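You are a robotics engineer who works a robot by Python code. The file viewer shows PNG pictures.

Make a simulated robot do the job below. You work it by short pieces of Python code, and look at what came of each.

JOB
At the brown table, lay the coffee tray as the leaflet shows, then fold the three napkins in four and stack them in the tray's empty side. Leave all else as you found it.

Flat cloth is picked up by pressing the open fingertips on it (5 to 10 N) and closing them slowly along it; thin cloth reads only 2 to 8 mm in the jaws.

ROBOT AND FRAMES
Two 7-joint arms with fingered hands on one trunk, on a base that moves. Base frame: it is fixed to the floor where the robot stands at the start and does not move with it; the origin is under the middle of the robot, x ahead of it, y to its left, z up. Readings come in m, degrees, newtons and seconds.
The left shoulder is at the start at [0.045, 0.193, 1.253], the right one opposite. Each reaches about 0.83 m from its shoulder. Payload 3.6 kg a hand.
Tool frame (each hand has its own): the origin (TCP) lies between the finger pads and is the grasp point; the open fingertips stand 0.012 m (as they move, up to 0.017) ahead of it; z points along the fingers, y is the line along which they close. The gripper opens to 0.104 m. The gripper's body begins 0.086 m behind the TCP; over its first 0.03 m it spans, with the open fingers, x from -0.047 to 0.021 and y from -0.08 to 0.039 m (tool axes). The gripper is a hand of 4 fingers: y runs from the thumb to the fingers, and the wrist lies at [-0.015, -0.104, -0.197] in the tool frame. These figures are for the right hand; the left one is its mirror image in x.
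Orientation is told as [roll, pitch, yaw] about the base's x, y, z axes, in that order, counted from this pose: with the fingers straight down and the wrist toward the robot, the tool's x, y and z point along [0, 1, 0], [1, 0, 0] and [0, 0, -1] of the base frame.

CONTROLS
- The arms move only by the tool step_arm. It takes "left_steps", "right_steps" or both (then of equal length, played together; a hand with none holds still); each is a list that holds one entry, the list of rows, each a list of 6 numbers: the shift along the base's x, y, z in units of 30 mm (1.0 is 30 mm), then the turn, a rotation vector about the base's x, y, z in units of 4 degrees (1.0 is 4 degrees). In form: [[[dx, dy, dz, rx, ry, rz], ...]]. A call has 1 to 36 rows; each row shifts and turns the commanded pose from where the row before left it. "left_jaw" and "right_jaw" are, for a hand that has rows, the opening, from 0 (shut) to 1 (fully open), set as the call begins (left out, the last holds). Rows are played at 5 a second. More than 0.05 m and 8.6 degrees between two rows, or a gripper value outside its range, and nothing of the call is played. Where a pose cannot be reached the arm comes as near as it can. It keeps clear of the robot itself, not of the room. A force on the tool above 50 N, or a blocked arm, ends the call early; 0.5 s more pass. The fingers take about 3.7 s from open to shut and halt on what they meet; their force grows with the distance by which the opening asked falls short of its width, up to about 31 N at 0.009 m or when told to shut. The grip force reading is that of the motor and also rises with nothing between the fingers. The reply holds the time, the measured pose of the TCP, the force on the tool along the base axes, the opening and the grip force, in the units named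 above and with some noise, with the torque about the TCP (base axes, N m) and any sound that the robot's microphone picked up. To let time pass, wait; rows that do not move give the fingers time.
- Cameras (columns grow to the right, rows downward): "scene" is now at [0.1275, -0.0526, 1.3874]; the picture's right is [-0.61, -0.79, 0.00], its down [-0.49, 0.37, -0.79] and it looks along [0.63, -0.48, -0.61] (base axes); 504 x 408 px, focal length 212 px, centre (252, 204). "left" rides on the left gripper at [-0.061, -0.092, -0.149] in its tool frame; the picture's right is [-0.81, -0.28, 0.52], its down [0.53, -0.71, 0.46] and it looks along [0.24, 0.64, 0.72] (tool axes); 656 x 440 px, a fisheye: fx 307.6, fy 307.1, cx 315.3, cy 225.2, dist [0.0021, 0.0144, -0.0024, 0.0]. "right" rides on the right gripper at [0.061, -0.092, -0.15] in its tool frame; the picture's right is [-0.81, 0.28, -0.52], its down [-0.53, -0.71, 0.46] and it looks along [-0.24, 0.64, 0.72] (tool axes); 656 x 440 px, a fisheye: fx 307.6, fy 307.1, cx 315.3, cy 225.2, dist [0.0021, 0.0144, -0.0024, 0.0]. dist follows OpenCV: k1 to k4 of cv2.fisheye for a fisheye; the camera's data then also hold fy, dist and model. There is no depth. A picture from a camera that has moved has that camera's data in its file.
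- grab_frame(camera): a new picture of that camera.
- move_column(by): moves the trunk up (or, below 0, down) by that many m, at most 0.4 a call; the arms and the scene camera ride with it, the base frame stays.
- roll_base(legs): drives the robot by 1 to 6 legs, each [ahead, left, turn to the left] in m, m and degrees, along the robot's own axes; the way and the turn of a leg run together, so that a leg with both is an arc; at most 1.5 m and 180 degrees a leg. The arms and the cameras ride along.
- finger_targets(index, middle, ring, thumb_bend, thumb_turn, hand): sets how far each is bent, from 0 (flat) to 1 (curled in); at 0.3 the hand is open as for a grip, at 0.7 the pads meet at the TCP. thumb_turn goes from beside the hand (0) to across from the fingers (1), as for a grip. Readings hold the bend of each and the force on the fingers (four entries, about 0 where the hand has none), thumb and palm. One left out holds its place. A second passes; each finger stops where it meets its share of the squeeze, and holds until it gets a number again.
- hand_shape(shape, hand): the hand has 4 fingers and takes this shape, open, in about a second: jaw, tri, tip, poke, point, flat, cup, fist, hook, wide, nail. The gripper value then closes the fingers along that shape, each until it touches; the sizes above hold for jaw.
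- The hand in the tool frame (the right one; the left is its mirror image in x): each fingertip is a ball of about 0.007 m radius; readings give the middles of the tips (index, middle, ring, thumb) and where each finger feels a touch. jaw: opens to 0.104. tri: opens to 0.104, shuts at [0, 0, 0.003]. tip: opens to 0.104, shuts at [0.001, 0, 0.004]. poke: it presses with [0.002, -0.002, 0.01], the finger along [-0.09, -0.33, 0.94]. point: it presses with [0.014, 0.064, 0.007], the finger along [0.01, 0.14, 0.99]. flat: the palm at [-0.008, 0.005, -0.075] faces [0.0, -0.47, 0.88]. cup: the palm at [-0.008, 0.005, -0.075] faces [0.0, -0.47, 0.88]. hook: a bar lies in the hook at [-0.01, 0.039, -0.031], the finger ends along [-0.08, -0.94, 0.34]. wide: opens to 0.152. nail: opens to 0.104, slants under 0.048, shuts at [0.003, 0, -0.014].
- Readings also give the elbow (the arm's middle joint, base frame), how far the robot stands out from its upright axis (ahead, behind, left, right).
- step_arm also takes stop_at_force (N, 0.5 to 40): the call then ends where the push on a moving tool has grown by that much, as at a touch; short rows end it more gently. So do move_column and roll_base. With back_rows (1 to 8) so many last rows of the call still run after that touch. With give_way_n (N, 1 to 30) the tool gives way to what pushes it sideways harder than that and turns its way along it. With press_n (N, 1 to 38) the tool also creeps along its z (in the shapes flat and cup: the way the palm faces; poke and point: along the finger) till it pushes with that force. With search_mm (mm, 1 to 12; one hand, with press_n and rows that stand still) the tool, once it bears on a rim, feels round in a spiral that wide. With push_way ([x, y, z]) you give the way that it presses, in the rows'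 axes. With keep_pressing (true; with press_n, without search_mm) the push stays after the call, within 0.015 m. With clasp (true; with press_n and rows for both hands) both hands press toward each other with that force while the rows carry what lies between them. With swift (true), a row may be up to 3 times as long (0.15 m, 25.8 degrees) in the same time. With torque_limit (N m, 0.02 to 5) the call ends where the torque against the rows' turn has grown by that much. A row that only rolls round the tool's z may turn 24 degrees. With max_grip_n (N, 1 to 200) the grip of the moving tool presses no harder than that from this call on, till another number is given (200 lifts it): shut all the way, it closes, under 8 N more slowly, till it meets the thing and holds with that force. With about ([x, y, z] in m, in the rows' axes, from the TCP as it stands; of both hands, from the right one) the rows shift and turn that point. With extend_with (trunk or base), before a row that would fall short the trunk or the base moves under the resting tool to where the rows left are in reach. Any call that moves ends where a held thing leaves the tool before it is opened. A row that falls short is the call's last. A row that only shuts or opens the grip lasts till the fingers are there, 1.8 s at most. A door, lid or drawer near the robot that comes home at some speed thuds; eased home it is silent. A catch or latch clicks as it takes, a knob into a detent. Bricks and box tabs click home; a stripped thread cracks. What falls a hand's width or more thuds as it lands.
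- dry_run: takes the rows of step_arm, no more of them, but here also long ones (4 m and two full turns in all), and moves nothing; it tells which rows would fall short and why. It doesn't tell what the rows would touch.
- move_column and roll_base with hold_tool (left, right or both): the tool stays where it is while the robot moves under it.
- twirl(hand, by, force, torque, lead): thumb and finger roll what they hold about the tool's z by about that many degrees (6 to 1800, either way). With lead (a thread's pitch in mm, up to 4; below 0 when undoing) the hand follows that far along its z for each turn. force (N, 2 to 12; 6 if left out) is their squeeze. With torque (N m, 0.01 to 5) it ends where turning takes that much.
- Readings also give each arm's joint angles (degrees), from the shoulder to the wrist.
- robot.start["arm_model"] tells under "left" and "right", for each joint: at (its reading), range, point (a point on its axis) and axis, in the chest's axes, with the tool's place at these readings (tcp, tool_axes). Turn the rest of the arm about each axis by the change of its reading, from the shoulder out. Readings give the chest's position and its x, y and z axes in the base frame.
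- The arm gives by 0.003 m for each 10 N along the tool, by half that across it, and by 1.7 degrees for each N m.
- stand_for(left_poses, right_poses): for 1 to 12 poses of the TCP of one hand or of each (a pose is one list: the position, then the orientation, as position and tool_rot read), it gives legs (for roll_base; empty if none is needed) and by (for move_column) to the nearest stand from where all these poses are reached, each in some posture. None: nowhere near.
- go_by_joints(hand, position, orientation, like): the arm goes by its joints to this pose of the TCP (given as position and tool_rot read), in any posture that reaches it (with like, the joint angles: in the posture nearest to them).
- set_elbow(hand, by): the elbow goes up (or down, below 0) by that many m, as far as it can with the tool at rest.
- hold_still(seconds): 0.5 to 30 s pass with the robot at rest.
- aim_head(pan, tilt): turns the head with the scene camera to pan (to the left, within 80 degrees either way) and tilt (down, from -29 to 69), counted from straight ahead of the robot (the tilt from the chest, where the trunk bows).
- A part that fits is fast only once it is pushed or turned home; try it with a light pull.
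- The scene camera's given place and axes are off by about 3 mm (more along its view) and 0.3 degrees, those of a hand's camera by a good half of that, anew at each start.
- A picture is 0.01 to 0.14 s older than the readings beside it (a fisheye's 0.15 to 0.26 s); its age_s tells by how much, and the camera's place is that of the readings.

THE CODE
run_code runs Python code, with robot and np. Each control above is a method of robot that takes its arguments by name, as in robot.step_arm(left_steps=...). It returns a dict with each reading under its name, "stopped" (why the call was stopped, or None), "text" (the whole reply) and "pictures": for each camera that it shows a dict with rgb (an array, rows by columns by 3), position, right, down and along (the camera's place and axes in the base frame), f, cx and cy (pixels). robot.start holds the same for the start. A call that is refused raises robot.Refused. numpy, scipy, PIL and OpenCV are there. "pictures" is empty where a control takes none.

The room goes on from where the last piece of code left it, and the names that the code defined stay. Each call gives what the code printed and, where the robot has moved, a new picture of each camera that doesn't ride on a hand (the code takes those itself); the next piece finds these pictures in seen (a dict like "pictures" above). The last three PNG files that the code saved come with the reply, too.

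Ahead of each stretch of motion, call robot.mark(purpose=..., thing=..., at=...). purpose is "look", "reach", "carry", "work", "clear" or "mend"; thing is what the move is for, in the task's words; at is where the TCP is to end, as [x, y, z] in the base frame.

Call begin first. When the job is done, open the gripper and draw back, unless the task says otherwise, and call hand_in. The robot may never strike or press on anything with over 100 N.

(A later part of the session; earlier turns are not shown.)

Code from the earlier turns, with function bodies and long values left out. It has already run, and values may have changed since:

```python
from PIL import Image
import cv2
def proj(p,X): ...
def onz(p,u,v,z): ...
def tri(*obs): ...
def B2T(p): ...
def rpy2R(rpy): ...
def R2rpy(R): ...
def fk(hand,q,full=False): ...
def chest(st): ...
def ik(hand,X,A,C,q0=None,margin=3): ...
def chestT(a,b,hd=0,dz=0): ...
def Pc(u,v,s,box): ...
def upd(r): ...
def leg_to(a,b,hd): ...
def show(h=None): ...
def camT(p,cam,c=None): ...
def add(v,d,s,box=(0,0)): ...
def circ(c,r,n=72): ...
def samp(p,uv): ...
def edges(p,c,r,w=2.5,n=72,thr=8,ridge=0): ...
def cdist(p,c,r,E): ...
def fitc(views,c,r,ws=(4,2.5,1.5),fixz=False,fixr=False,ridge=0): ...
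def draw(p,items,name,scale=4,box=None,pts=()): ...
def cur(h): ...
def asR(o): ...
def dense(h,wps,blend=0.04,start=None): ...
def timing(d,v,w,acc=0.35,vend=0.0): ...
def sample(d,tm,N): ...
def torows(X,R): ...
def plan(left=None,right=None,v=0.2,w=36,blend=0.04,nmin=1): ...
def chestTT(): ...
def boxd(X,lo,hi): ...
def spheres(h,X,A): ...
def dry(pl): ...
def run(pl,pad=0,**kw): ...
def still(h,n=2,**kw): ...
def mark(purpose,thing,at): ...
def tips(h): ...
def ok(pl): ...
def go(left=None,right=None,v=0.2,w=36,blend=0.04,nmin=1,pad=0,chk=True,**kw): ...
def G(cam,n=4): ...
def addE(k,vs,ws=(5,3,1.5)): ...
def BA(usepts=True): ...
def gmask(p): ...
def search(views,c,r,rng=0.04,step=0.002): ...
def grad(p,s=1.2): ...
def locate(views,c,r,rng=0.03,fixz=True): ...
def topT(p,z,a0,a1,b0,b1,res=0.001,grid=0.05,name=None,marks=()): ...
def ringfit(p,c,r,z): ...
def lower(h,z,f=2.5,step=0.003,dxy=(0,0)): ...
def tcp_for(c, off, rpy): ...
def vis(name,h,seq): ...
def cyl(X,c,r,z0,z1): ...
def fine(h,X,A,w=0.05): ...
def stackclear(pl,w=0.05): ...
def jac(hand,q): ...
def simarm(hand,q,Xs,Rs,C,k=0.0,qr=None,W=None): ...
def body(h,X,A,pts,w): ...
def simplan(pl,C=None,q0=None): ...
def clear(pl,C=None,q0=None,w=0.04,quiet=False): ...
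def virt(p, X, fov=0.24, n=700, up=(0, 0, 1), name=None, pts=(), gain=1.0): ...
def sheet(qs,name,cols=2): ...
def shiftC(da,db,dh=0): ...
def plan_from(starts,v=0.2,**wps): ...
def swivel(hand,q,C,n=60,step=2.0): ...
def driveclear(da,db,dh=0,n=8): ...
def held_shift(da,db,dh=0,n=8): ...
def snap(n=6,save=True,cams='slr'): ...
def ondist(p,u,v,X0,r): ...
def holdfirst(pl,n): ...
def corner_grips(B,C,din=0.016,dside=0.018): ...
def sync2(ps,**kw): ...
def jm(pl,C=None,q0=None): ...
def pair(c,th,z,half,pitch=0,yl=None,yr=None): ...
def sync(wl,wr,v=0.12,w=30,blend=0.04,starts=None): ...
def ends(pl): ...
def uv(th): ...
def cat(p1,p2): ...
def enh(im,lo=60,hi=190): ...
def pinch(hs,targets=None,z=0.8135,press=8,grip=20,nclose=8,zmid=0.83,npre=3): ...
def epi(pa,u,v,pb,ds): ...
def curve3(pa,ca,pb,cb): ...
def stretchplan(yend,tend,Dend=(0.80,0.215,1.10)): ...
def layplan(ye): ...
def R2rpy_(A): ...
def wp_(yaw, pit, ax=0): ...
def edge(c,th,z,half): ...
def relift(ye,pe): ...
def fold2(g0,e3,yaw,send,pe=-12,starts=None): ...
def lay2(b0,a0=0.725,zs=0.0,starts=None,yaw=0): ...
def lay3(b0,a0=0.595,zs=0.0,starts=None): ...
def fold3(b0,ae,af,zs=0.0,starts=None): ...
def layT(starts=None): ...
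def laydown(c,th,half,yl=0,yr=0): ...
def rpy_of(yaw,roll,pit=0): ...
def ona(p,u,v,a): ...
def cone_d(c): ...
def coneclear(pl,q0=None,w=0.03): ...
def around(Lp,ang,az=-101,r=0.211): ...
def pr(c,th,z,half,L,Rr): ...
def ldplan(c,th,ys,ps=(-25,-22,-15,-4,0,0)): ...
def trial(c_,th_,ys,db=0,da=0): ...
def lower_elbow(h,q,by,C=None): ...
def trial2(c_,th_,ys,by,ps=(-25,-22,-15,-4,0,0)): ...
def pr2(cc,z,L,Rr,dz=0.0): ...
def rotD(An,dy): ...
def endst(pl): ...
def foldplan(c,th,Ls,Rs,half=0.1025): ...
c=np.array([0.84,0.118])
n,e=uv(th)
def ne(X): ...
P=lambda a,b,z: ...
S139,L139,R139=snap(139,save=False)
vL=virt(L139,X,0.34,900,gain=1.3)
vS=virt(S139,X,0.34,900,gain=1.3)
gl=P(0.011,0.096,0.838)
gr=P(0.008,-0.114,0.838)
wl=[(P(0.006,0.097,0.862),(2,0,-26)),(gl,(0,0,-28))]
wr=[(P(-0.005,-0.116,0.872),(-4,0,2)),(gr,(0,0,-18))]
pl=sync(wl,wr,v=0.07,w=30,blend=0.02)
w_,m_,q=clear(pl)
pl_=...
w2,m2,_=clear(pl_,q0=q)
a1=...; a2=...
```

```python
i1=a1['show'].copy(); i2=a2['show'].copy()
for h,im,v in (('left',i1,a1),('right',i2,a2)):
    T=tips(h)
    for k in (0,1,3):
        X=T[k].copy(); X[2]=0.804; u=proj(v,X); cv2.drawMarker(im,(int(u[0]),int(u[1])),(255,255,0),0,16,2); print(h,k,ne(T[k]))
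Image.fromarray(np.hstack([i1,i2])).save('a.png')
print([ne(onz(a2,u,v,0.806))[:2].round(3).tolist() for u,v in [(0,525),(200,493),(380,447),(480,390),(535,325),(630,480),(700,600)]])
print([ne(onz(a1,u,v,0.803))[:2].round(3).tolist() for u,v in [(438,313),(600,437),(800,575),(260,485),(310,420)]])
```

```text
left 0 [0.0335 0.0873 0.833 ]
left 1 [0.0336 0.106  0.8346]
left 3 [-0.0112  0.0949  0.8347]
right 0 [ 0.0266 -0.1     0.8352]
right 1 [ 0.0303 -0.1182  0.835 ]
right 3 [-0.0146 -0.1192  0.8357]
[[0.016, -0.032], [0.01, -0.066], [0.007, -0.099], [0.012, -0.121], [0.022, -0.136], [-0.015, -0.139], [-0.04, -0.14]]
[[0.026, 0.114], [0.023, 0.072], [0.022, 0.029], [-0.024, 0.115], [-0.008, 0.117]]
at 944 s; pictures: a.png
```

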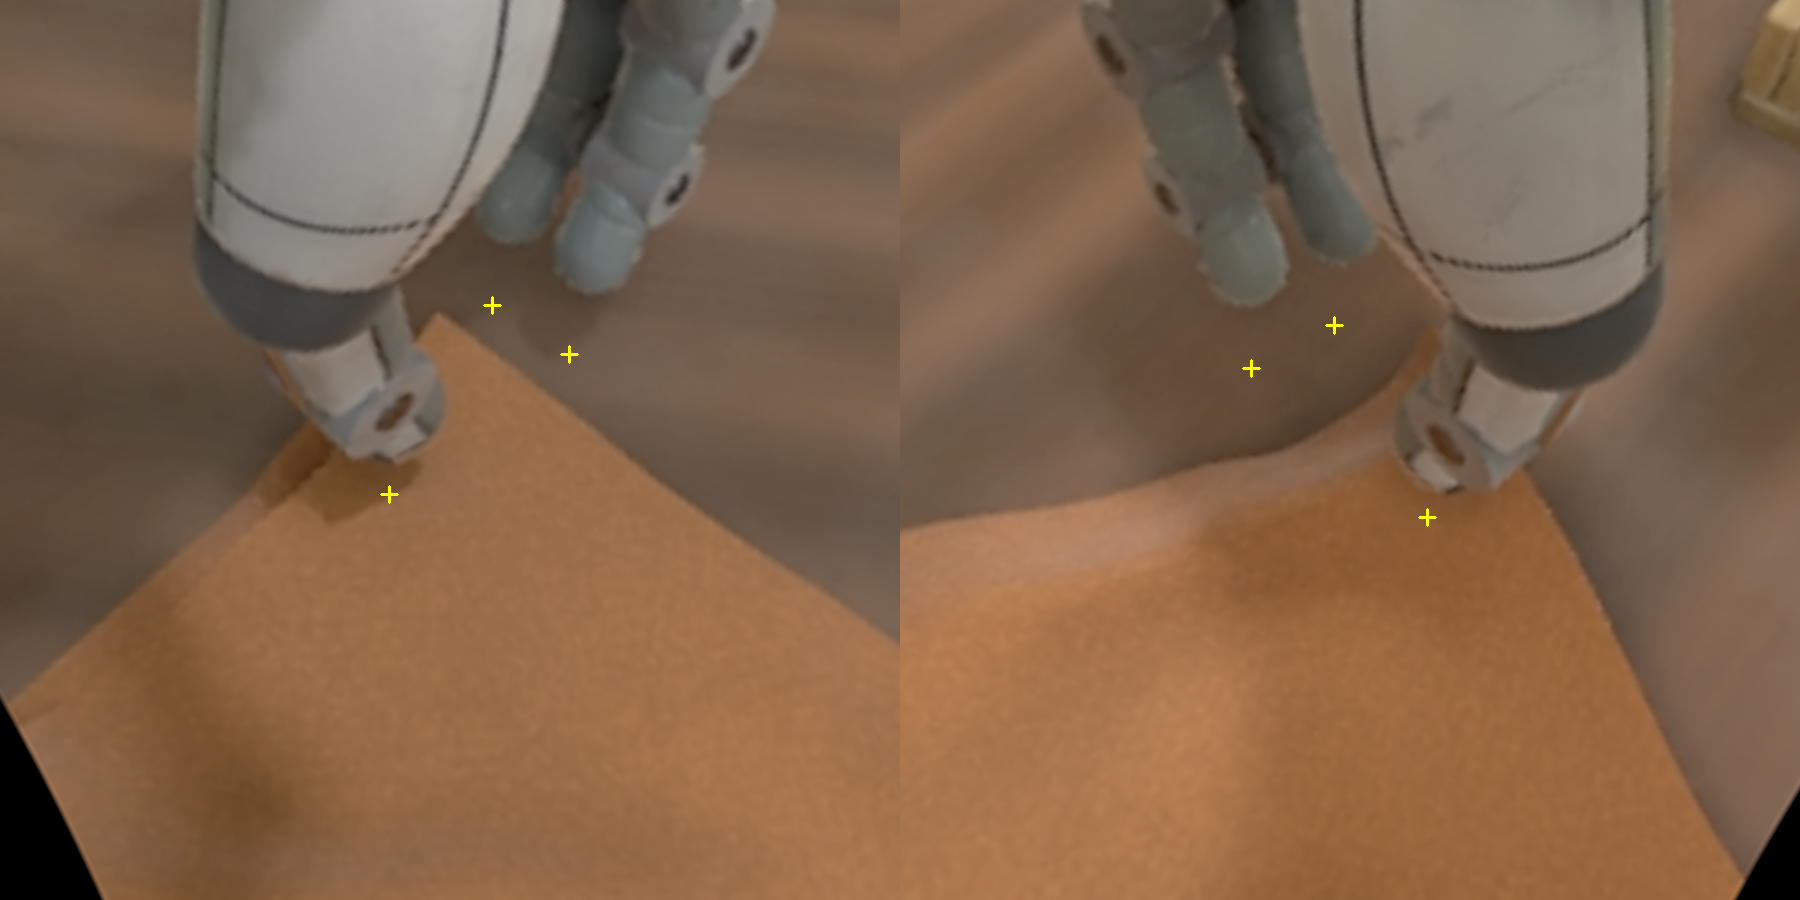

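```python
mark('mend','orange napkin, pinch upper corners',P(0.008,-0.116,0.8135))
pinch(['left','right'],{'left':P(0.011,0.096,0)[:2],'right':P(0.008,-0.116,0)[:2]},press=6.5,grip=16,zmid=0.828)
pl=sync([(P(0.008,0.096,0.83),None),(P(-0.004,0.095,0.862),(1,-3,-26))],[(P(0.005,-0.116,0.83),None),(P(-0.007,-0.115,0.862),(0,-2,-17))],v=0.06,blend=0.02)
run(pl,pad=0)
S141,L141,R141=snap(141,save=False)
a1=virt(L141,P(-0.01,0.08,0.83),0.2,900,gain=1.5); a2=virt(R141,P(-0.01,-0.10,0.83),0.2,900,gain=1.5)
Image.fromarray(np.hstack([a1['show'],a2['show']])).save('a.png')
Image.fromarray(virt(S141,P(-0.05,0,0.82),0.34,900,gain=1.3)['show']).save('b.png')
show('left'); show('right')
```

```text
["left joints allow a turn about the tool's z of: [10.0, -40.0]", "right joints allow a turn about the tool's z of: [20.0, -70.0]"]
['left_mean force: [-0.3, 0.35, 4.41]', 'right_mean force: [-0.16, -0.28, 5.58]', "left joints allow a turn about the tool's z of: [10.0, -40.0]", "right joints allow a turn about the tool's z of: [20.0, -70.0]"] None
left pressed  [[0.913, 0.178, 0.808], [0.922, 0.194, 0.809], [0.903, 0.22, 0.867], [0.878, 0.207, 0.809]]
right pressed  [[0.812, 0.017, 0.809], [0.806, -0.001, 0.809], [0.775, -0.008, 0.868], [0.767, 0.02, 0.81]]
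['left_mean force: [-0.61, -0.35, 6.1]', 'right_mean force: [0.07, -0.42, 6.45]', "left joints allow a turn about the tool's z of: [10.0, -40.0]", "right joints allow a turn about the tool's z of: [20.0, -70.0]"] None
left T [0.8986 0.1951 0.8128] [  0.2  -0.2 -27.7] w 0.0 gf 16.1 F [ 0.5 -0.7  5.6] ff [0.0, 0.0, 0.0, 0.0, 0.0, 0.0] el [0.535 0.196 1.065] q [63.7, 19.6, -8.0, 39.2, 46.0, -56.5, -47.5]
right T [0.7889 0.0137 0.8129] [  0.3  -0.1 -17.9] w 0.0 gf 16.3 F [ 0.1 -0.8  6.5] ff [0.0, 0.1, 0.0, 0.0, 0.0, 0.1] el [ 0.562 -0.22   1.084] q [74.8, -7.6, -88.0, 58.4, 19.5, -78.5, 94.8]
base [ 0.261  -0.0961] -0.1 chest [ 0.2883 -0.0989  1.2608] t 949.5 stop None
left [[-0.0081, -0.0004, 0.0025], [0.008, 0.0031, 0.0031], [0.0247, -0.0048, -0.065], [0.0001, -0.0079, 0.0031]]
right [[0.0107, -0.0011, 0.0027], [-0.007, 0.0011, 0.0043], [-0.0256, -0.0036, -0.0662], [-0.0024, -0.0099, 0.0031]]
["left joints allow a turn about the tool's z of: [30.0, -40.0]", "right joints allow a turn about the tool's z of: [30.0, -80.0]"]
left T [0.8826 0.2028 0.8585] [  1.   -2.6 -26.5] w 0.0 gf 15.8 F [-0.   0.1  0. ] ff [0.0, 0.1, 0.1, 0.0, 0.1, 0.0] el [0.501 0.219 1.041] q [55.4, 23.9, -6.0, 60.8, 45.1, -64.0, -37.4]
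base [ 0.261  -0.0961] -0.1 chest [ 0.2892 -0.0985  1.2608] t 951.3 stop None
right T [0.7766 0.021  0.8585] [ -0.2  -2.  -17.1] w 0.0 gf 3.4 F [ 0.2 -0.  -0.2] ff [0.1, 0.0, 0.0, 0.0, 0.1, 0.0] el [ 0.571 -0.23   1.093] q [77.1, -5.7, -86.5, 69.1, 19.0, -87.8, 95.2]
base [ 0.261  -0.0961] -0.1 chest [ 0.2892 -0.0985  1.2608] t 951.3 stop None
at 951 s; pictures: scene, a.png, b.png
```

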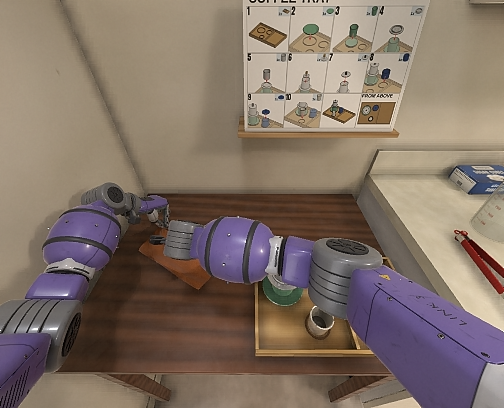

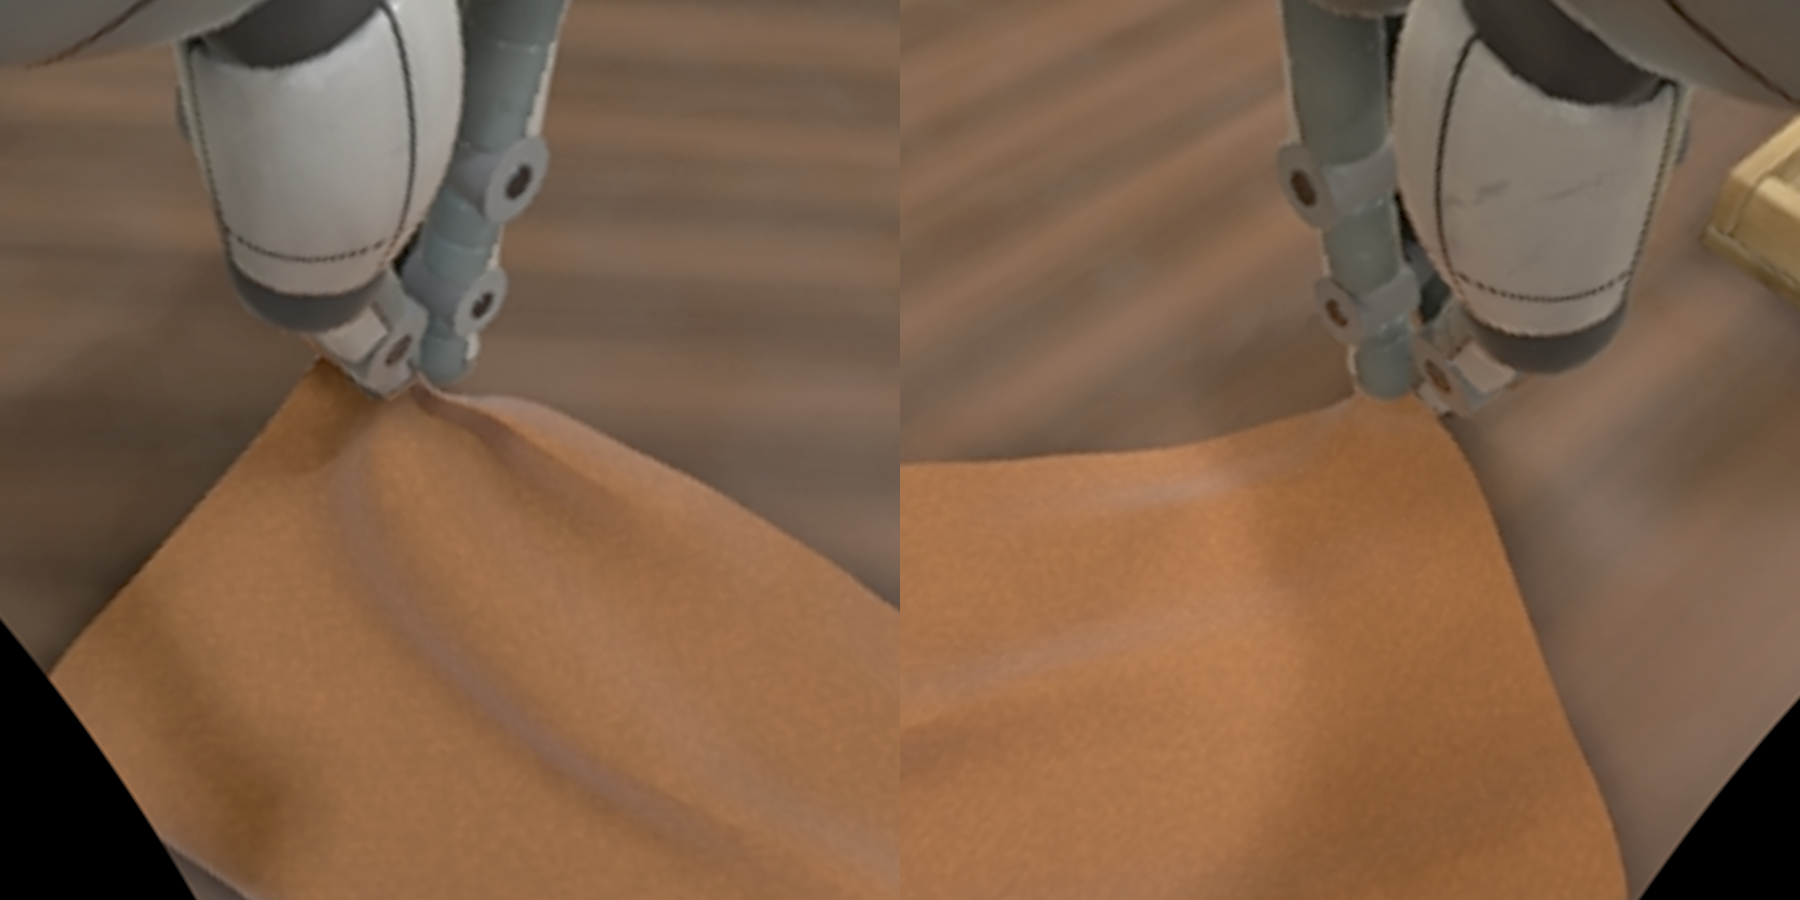

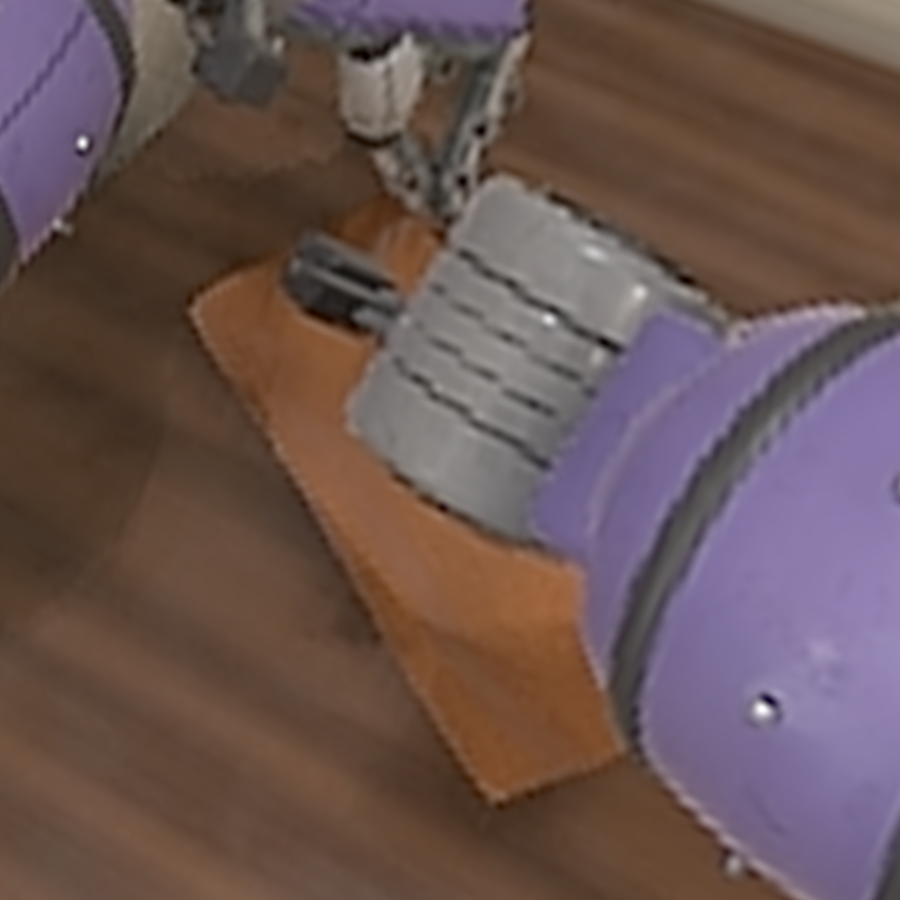

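```python
S142,L142,R142=snap(142,save=False)
a1=virt(L142,P(-0.01,0.04,0.83),0.3,900,gain=1.5); a2=virt(R142,P(-0.01,-0.08,0.82),0.24,900,gain=1.5)
Image.fromarray(np.hstack([a1['show'],a2['show']])).save('a.png')
Image.fromarray(np.vstack([L142['rgb'],R142['rgb']])).resize((1312,1760)).save('b.png')
print(((tips('right')-cur('right')[0])@cur('right')[1]).round(4), ((tips('left')-cur('left')[0])@cur('left')[1]).round(4))
```

```text
[[ 0.0087  0.0028  0.0037]
 [-0.0098  0.0028  0.0036]
 [-0.0252 -0.005  -0.0655]
 [-0.0004 -0.0074  0.0024]] [[-0.0081 -0.0016  0.0038]
 [ 0.008   0.0031  0.0031]
 [ 0.0247 -0.0048 -0.065 ]
 [ 0.0018 -0.0075  0.0031]]
at 951 s; pictures: a.png, b.png
```

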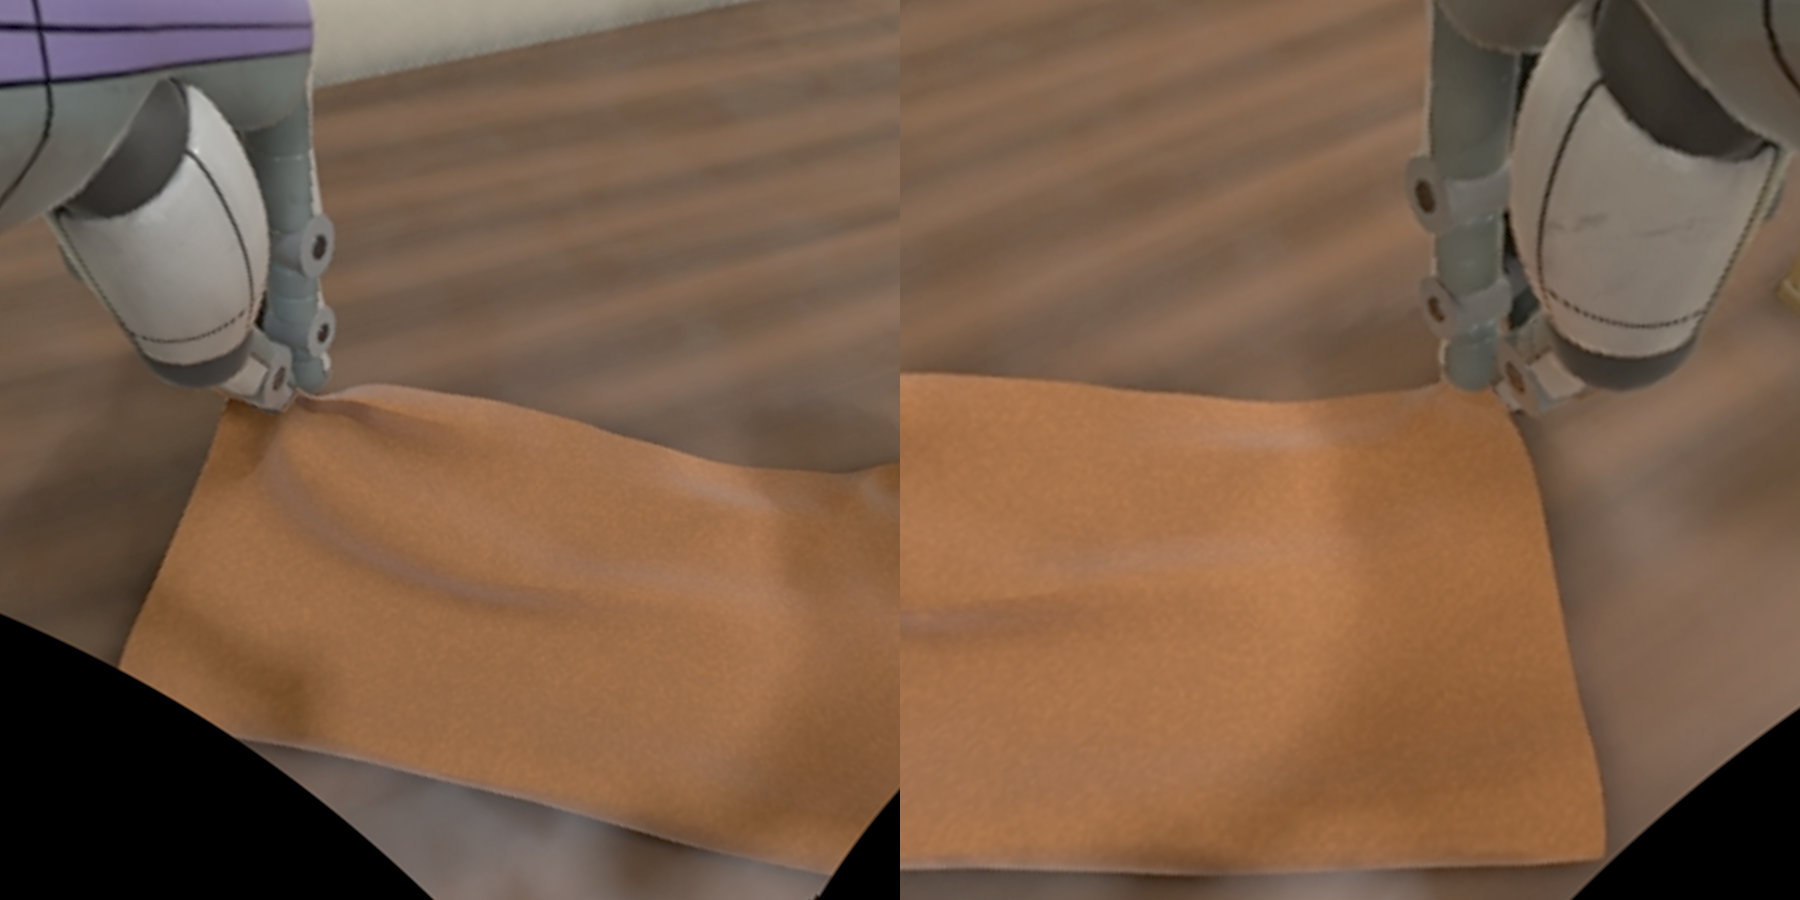

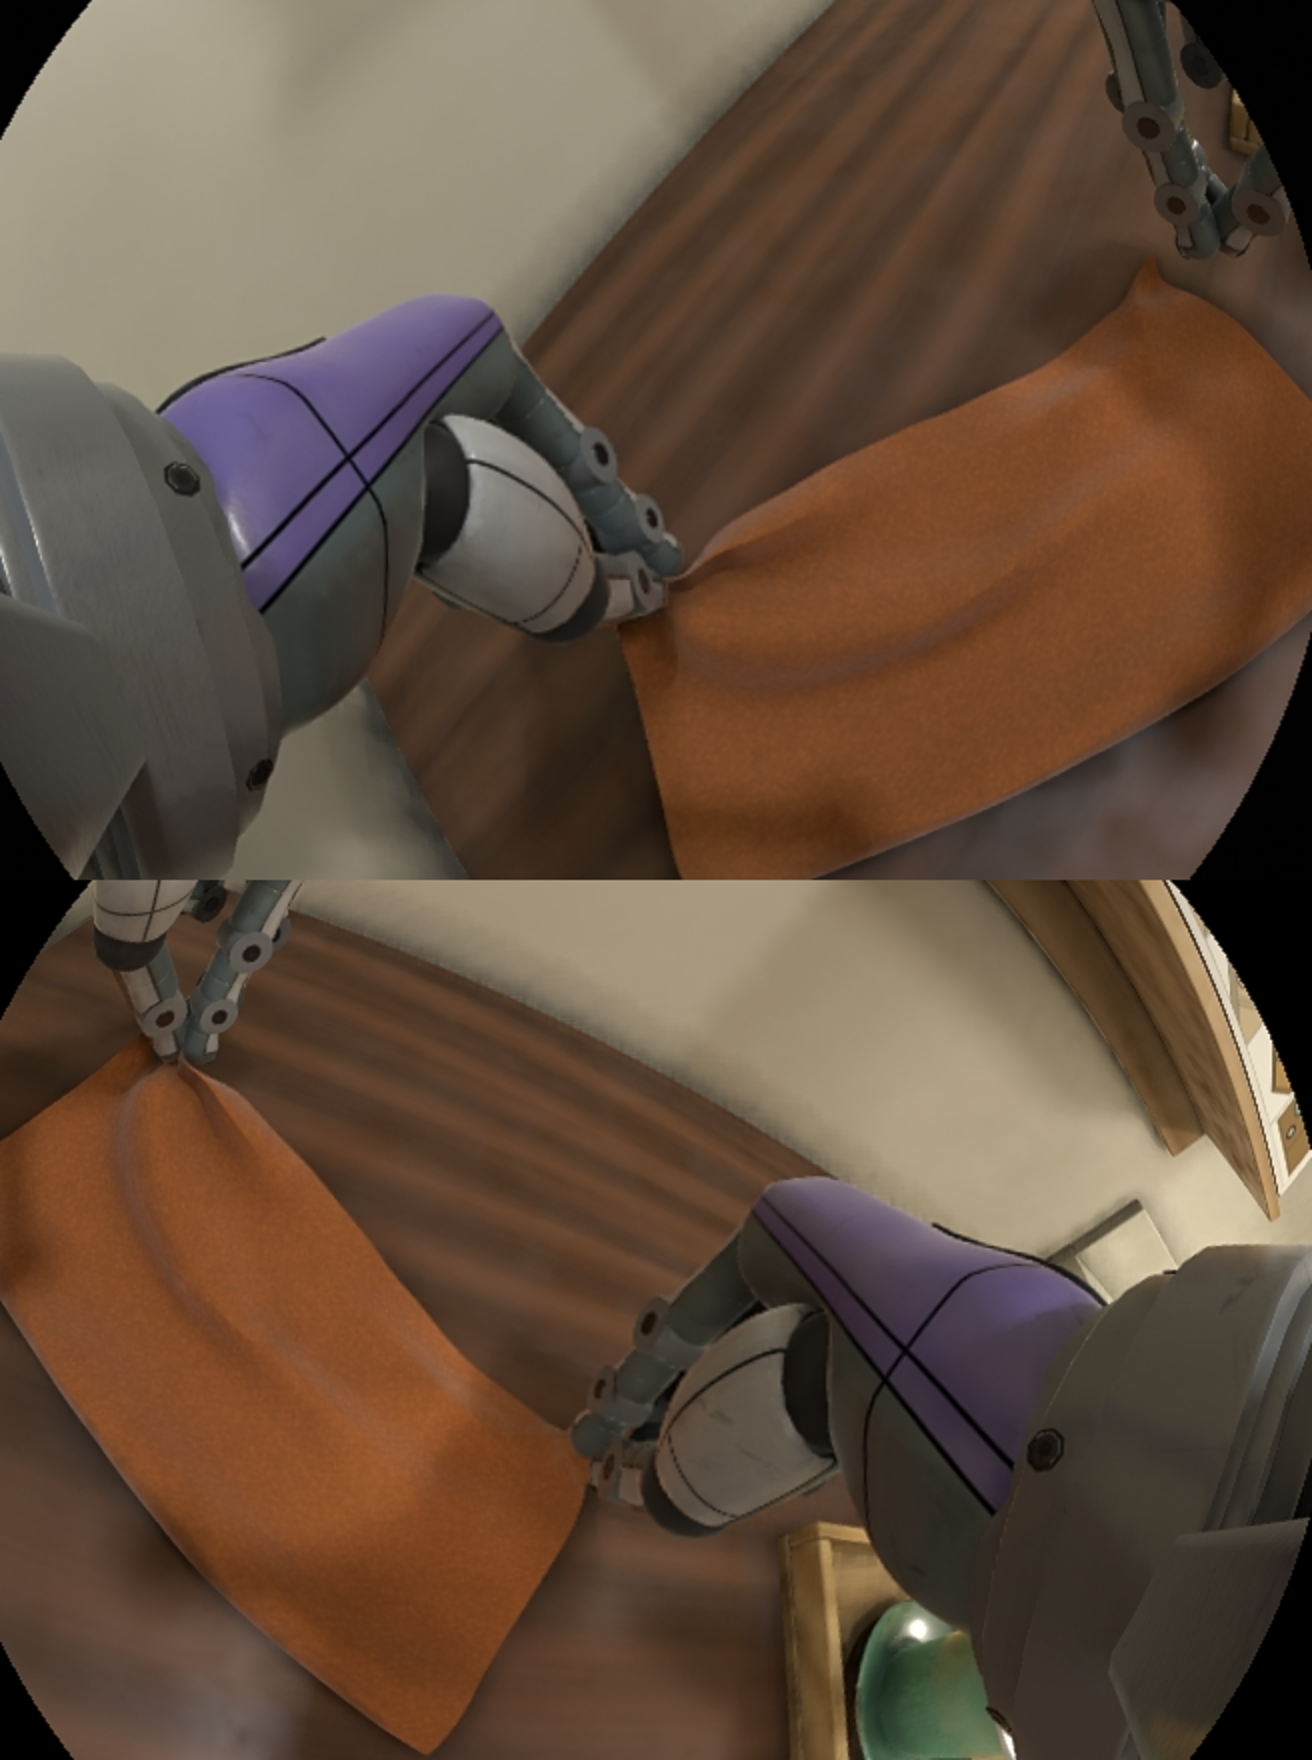

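```python
Xa=P(0.01,-0.115,0.81)
a1=virt(L142,Xa,0.14,900,gain=1.7); a2=virt(R142,Xa,0.14,900,gain=1.5)
Image.fromarray(np.hstack([a1['show'],a2['show']])).save('a.png')
vR=virt(R142,P(-0.01,-0.08,0.82),0.24,900)
print('hem',[ne(onz(vR,u,v,0.806))[:2].round(3).tolist() for u,v in [(250,390),(400,402),(480,395),(540,383)]])
print('side',[ne(onz(vR,u,v,0.808))[:2].round(3).tolist() for u,v in [(600,398),(630,460),(660,620),(705,855)]])
print('fold',[ne(onz(vR,u,v,0.808))[:2].round(3).tolist() for u,v in [(10,868),(300,874),(600,865)]])
print('tip',ne(onz(L142,1152/2,256/2,0.804)),ne(onz(L142,1152/2,256/2,0.81)))
```

```text
hem [[0.02, -0.021], [0.015, -0.066], [0.016, -0.09], [0.02, -0.108]]
side [[0.013, -0.125], [-0.008, -0.131], [-0.054, -0.132], [-0.108, -0.134]]
fold [[-0.106, 0.019], [-0.109, -0.044], [-0.109, -0.11]]
tip [ 0.0315 -0.1331  0.804 ] [ 0.0275 -0.1284  0.81  ]
at 951 s; pictures: a.png
```

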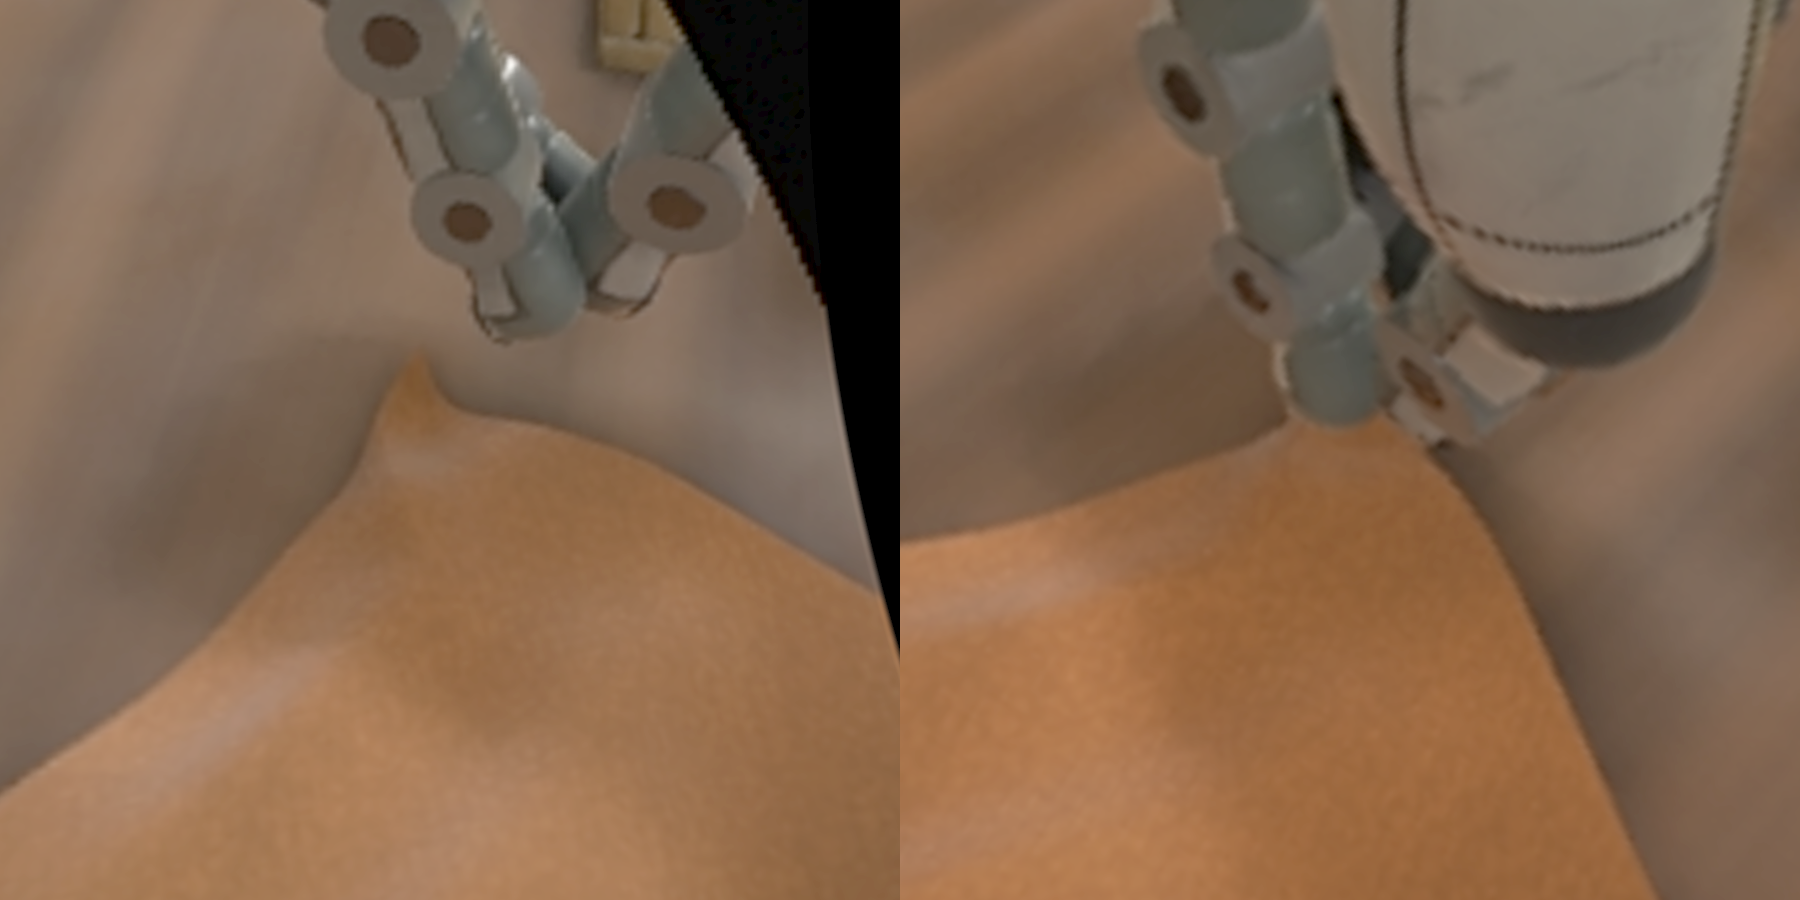

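```python
H=curve3(a2,[(10,540),(120,520),(250,480),(330,452),(385,428)],a1,[(0,795),(120,715),(220,630),(290,545),(345,487),(375,420),(418,350)])
print([ne(x).round(3).tolist() for x in H])
H2=curve3(a2,[(520,450),(560,490),(600,550),(650,650)],a1,[(418,350),(445,405),(540,425),(660,465),(780,540),(900,600)])
print([ne(x).round(3).tolist() for x in H2])
print('tip',[ne(onz(a1,418,350,z)).round(3).tolist() for z in (0.81,0.815,0.82,0.825)])
print([proj(a2,onz(a1,418,350,z)).round() for z in (0.81,0.815,0.82,0.825)])
```

```text
(10, 540) [134. 703.] [0.8241 0.0713 0.8172] [0.0004, 0.0004]
(120, 520) [121. 714.] [0.8389 0.0477 0.7766] [0.0001, 0.0001]
(250, 480) [248. 596.] [0.8209 0.0312 0.7899] [0.0, 0.0]
(330, 452) [291. 544.] [0.8178 0.0158 0.7847] [0.0, 0.0]
(385, 428) [346. 485.] [0.8089 0.0105 0.7953] [0.0, 0.0]
[[0.01, -0.048, 0.817], [0.034, -0.061, 0.777], [0.027, -0.085, 0.79], [0.032, -0.1, 0.785], [0.027, -0.109, 0.795]]
(520, 450) [510. 419.] [0.7827 0.0067 0.8114] [0.0, 0.0]
(560, 490) [566. 434.] [0.7737 0.0075 0.8103] [0.0, 0.0]
(600, 550) [637. 457.] [0.7623 0.0119 0.8113] [0.0001, 0.0001]
(650, 650) [733. 511.] [0.747  0.0186 0.8093] [0.0, 0.0]
[[0.006, -0.125, 0.811], [-0.002, -0.129, 0.81], [-0.014, -0.131, 0.811], [-0.031, -0.132, 0.809]]
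tip [[0.028, -0.129, 0.81], [0.025, -0.125, 0.815], [0.021, -0.121, 0.82], [0.018, -0.117, 0.825]]
[array([500., 341.]), array([484., 343.]), array([467., 346.]), array([449., 348.])]
at 951 s; pictures: none, as the robot has not moved
```

```python
gr=P(0.006,-0.107,0.8135)
mark('mend','orange napkin, pinch upper right corner again',gr)
pl=sync(None,[(P(0.004,-0.108,0.848),(0,0,-22)),(P(0.006,-0.107,0.832),(0,0,-23))],v=0.025,blend=0.01); clear(pl)
run(pl,pad=1,right_jaw=0.28)
print([ne(t).round(3).tolist() for t in tips('right')])
pinch(['right'],None,press=6.5,grip=16,zmid=0.828)
pl=sync(None,[(P(0.004,-0.107,0.83),None),(P(-0.006,-0.107,0.858),(0,-2,-20))],v=0.05,blend=0.02)
run(pl,pad=2)
S143,L143,R143=snap(143,save=False)
a1=virt(L143,P(-0.01,-0.09,0.83),0.2,900,gain=1.6); a2=virt(R143,P(-0.01,-0.10,0.83),0.2,900,gain=1.5)
Image.fromarray(np.hstack([a1['show'],a2['show']])).save('a.png')
show('left'); show('right')
```

```text
right 9 rows; near: {} jmargin 12 (j2 row 9) end el [ 0.56 -0.2   1.09] q [ 76. -11. -85.  56.  19. -83.  96.]
arms apart 0.022 (6, 'hand', 'hand')
["right joints allow a turn about the tool's z of: [20.0, -80.0]"]
[[0.027, -0.096, 0.827], [0.028, -0.113, 0.827], [0.002, -0.133, 0.887], [-0.017, -0.11, 0.829]]
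["right joints allow a turn about the tool's z of: [10.0, -80.0]"]
['left_mean force: [0.1, 0.11, -0.18]', 'right_mean force: [-0.3, -0.3, 6.42]', "right joints allow a turn about the tool's z of: [10.0, -80.0]"] None
right pressed  [[0.816, 0.023, 0.808], [0.809, 0.007, 0.808], [0.776, 0.002, 0.868], [0.771, 0.031, 0.81]]
['left_mean force: [0.22, -0.14, 0.06]', 'right_mean force: [-0.44, 0.5, 6.39]', "right joints allow a turn about the tool's z of: [10.0, -80.0]"] None
right T [0.792  0.0238 0.8134] [  0.3   0.1 -23. ] w 0.0 gf 16.0 F [-0.3  0.7  6.2] ff [0.1, 0.1, 0.0, 0.1, 0.1, 0.0] el [ 0.554 -0.195  1.085] q [73.9, -12.5, -85.0, 51.1, 17.6, -79.8, 96.3]
base [ 0.261  -0.0961] -0.1 chest [ 0.2888 -0.0985  1.2608] t 959.0 stop None
right [[0.0077, 0.0024, 0.0041], [-0.0066, 0.0033, 0.0038], [-0.0251, -0.0038, -0.0662], [-0.0004, -0.01, 0.0037]]
['left_mean force: [0.35, -0.07, 0.04]', 'right_mean force: [0.18, -0.22, -0.3]', "right joints allow a turn about the tool's z of: [30.0, -130.0]"]
left T [0.8827 0.2027 0.8582] [  1.   -2.8 -26.3] w 0.0 gf 16.3 F [0.4 0.1 0. ] ff [0.1, 0.0, 0.0, 0.0, 0.1, 0.1] el [0.5   0.218 1.04 ] q [55.1, 23.9, -5.9, 61.1, 45.0, -63.7, -37.1]
base [ 0.261  -0.0961] -0.1 chest [ 0.2893 -0.0984  1.2608] t 960.8 stop None
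right T [0.782  0.0272 0.8553] [ -0.1  -2.  -20.1] w 0.0 gf 16.0 F [ 0.4 -0.1 -0.3] ff [0.1, 0.0, 0.1, 0.1, 0.0, 0.0] el [ 0.565 -0.214  1.091] q [75.9, -8.8, -84.3, 63.8, 17.0, -87.8, 95.3]
base [ 0.261  -0.0961] -0.1 chest [ 0.2893 -0.0984  1.2608] t 960.8 stop None
at 961 s; pictures: scene, a.png
```

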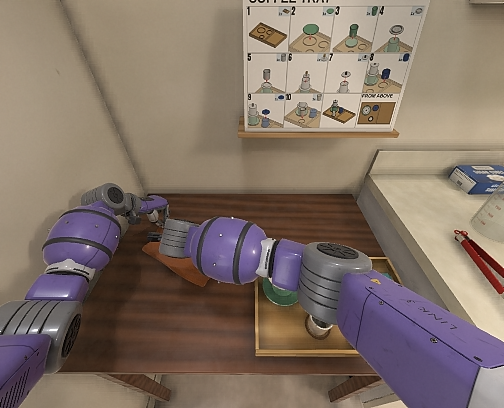

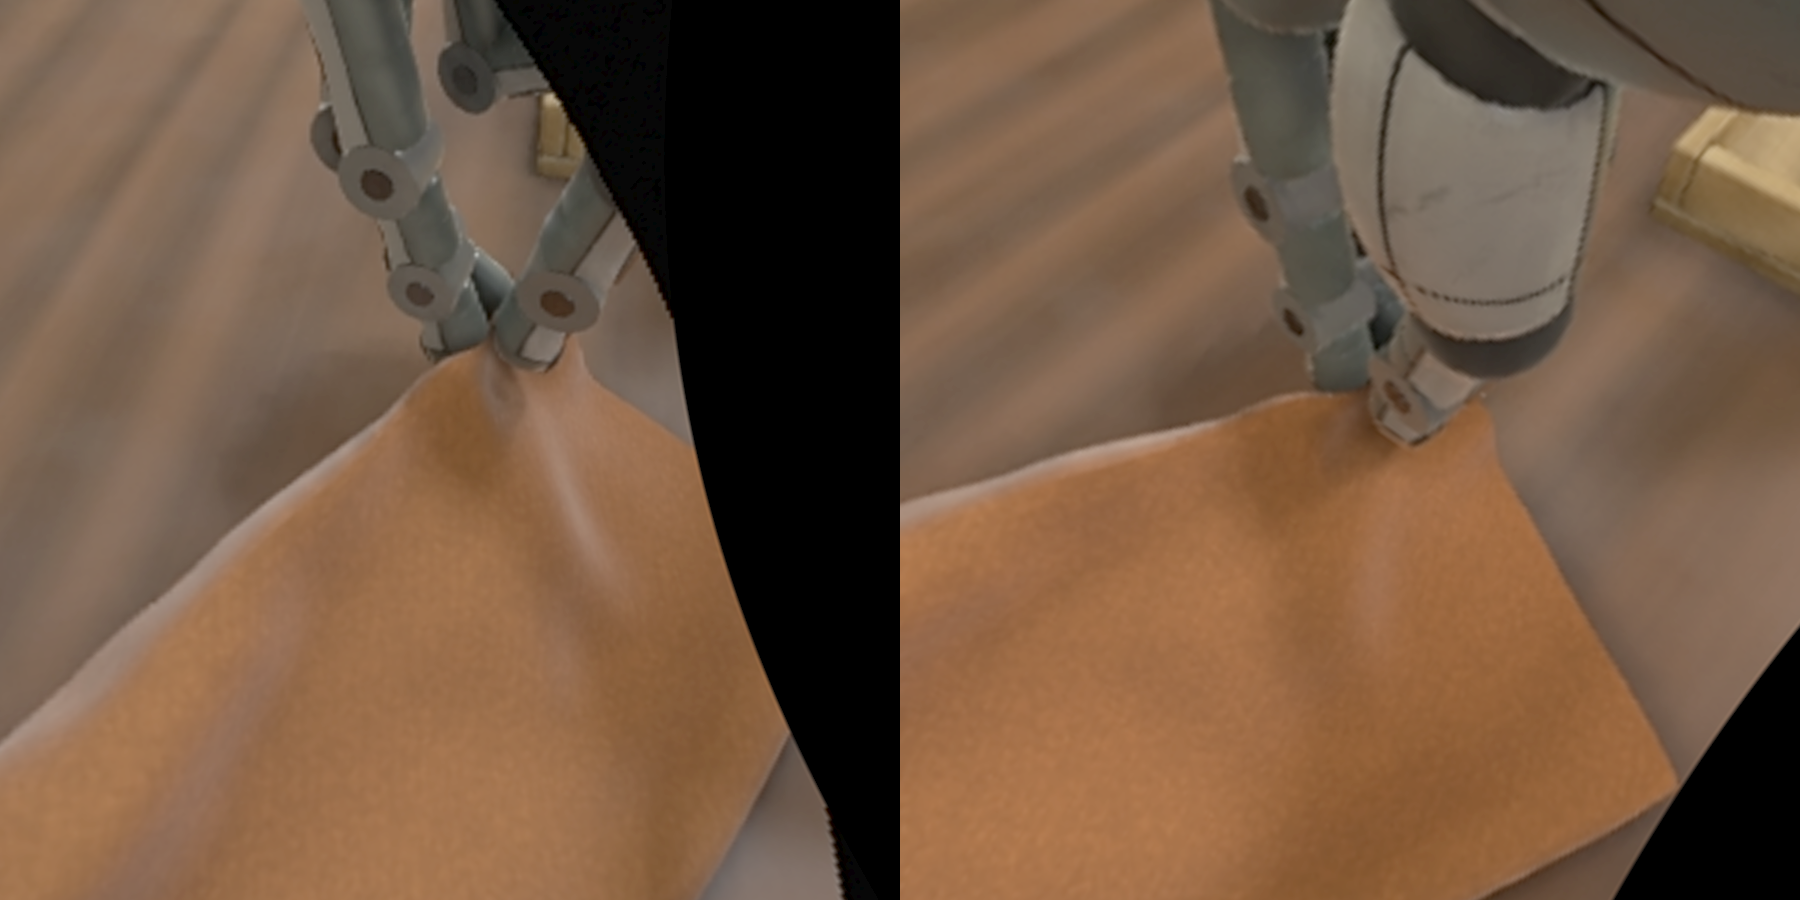

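```python
wl=[(P(-0.038,0.095,0.92),(3,-8,-22)),(P(-0.085,0.095,0.94),(6,-8,-14)),(P(-0.128,0.094,0.906),(8,-3,-10))]
wr=[(P(-0.040,-0.109,0.917),(0,-5,-14)),(P(-0.087,-0.110,0.937),(0,-3,-8)),(P(-0.13,-0.111,0.903),(0,1,-4))]
pl=sync(wl,wr,v=0.075,w=25); w_,m_,q=clear(pl)
if ok(pl) and w_>0.015 and m_>0.012:
    mark('mend','orange napkin, peel back the upper half',wr[-1][0])
    run(pl,pad=1); show('left'); show('right')
    S144,L144,R144=snap(144,save=False)
    X=(*(c-n*0.06),0.81)
    vL=virt(L144,X,0.38,900,gain=1.3); vS=virt(S144,X,0.38,900,gain=1.3); vR=virt(R144,X,0.38,900,gain=1.3)
    Image.fromarray(np.hstack([vL['show'],vR['show']])).save('a.png'); Image.fromarray(vS['show']).save('b.png')
```

```text
left 14 rows; near: {} jmargin 42 (j6 row 14) end el [0.39 0.26 1.  ] q [ 30.  32.   6. 102.  32. -73. -11.]
right 14 rows; near: {} jmargin 14 (j2 row 14) end el [ 0.56 -0.21  1.09] q [ 76.  -9. -87.  86.  20. -99.  92.]
arms apart 0.024 (14, 'fore', 'hand')
["left joints allow a turn about the tool's z of: [160.0, -20.0]", "right joints allow a turn about the tool's z of: [30.0, -150.0]"]
left T [0.776 0.264 0.906] [  8.1  -3.1 -10.2] w 0.0 gf 16.0 F [0.3 0.2 0.1] ff [0.0, 0.1, 0.0, 0.0, 0.1, 0.1] el [0.387 0.263 1.003] q [30.4, 32.3, 5.4, 101.6, 32.5, -73.3, -11.1]
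base [ 0.261  -0.0961] -0.1 chest [ 0.2894 -0.0985  1.2604] t 964.1 stop None
right T [0.6718 0.0866 0.9023] [ 0.   0.9 -4.2] w 0.0 gf 16.0 F [ 0.3 -0.2 -0.1] ff [0.0, 0.0, 0.0, 0.0, 0.0, 0.1] el [ 0.569 -0.21   1.098] q [78.1, -9.4, -89.4, 86.4, 23.1, -98.1, 95.3]
base [ 0.261  -0.0961] -0.1 chest [ 0.2894 -0.0985  1.2604] t 964.1 stop None
at 964 s; pictures: scene, a.png, b.png
```

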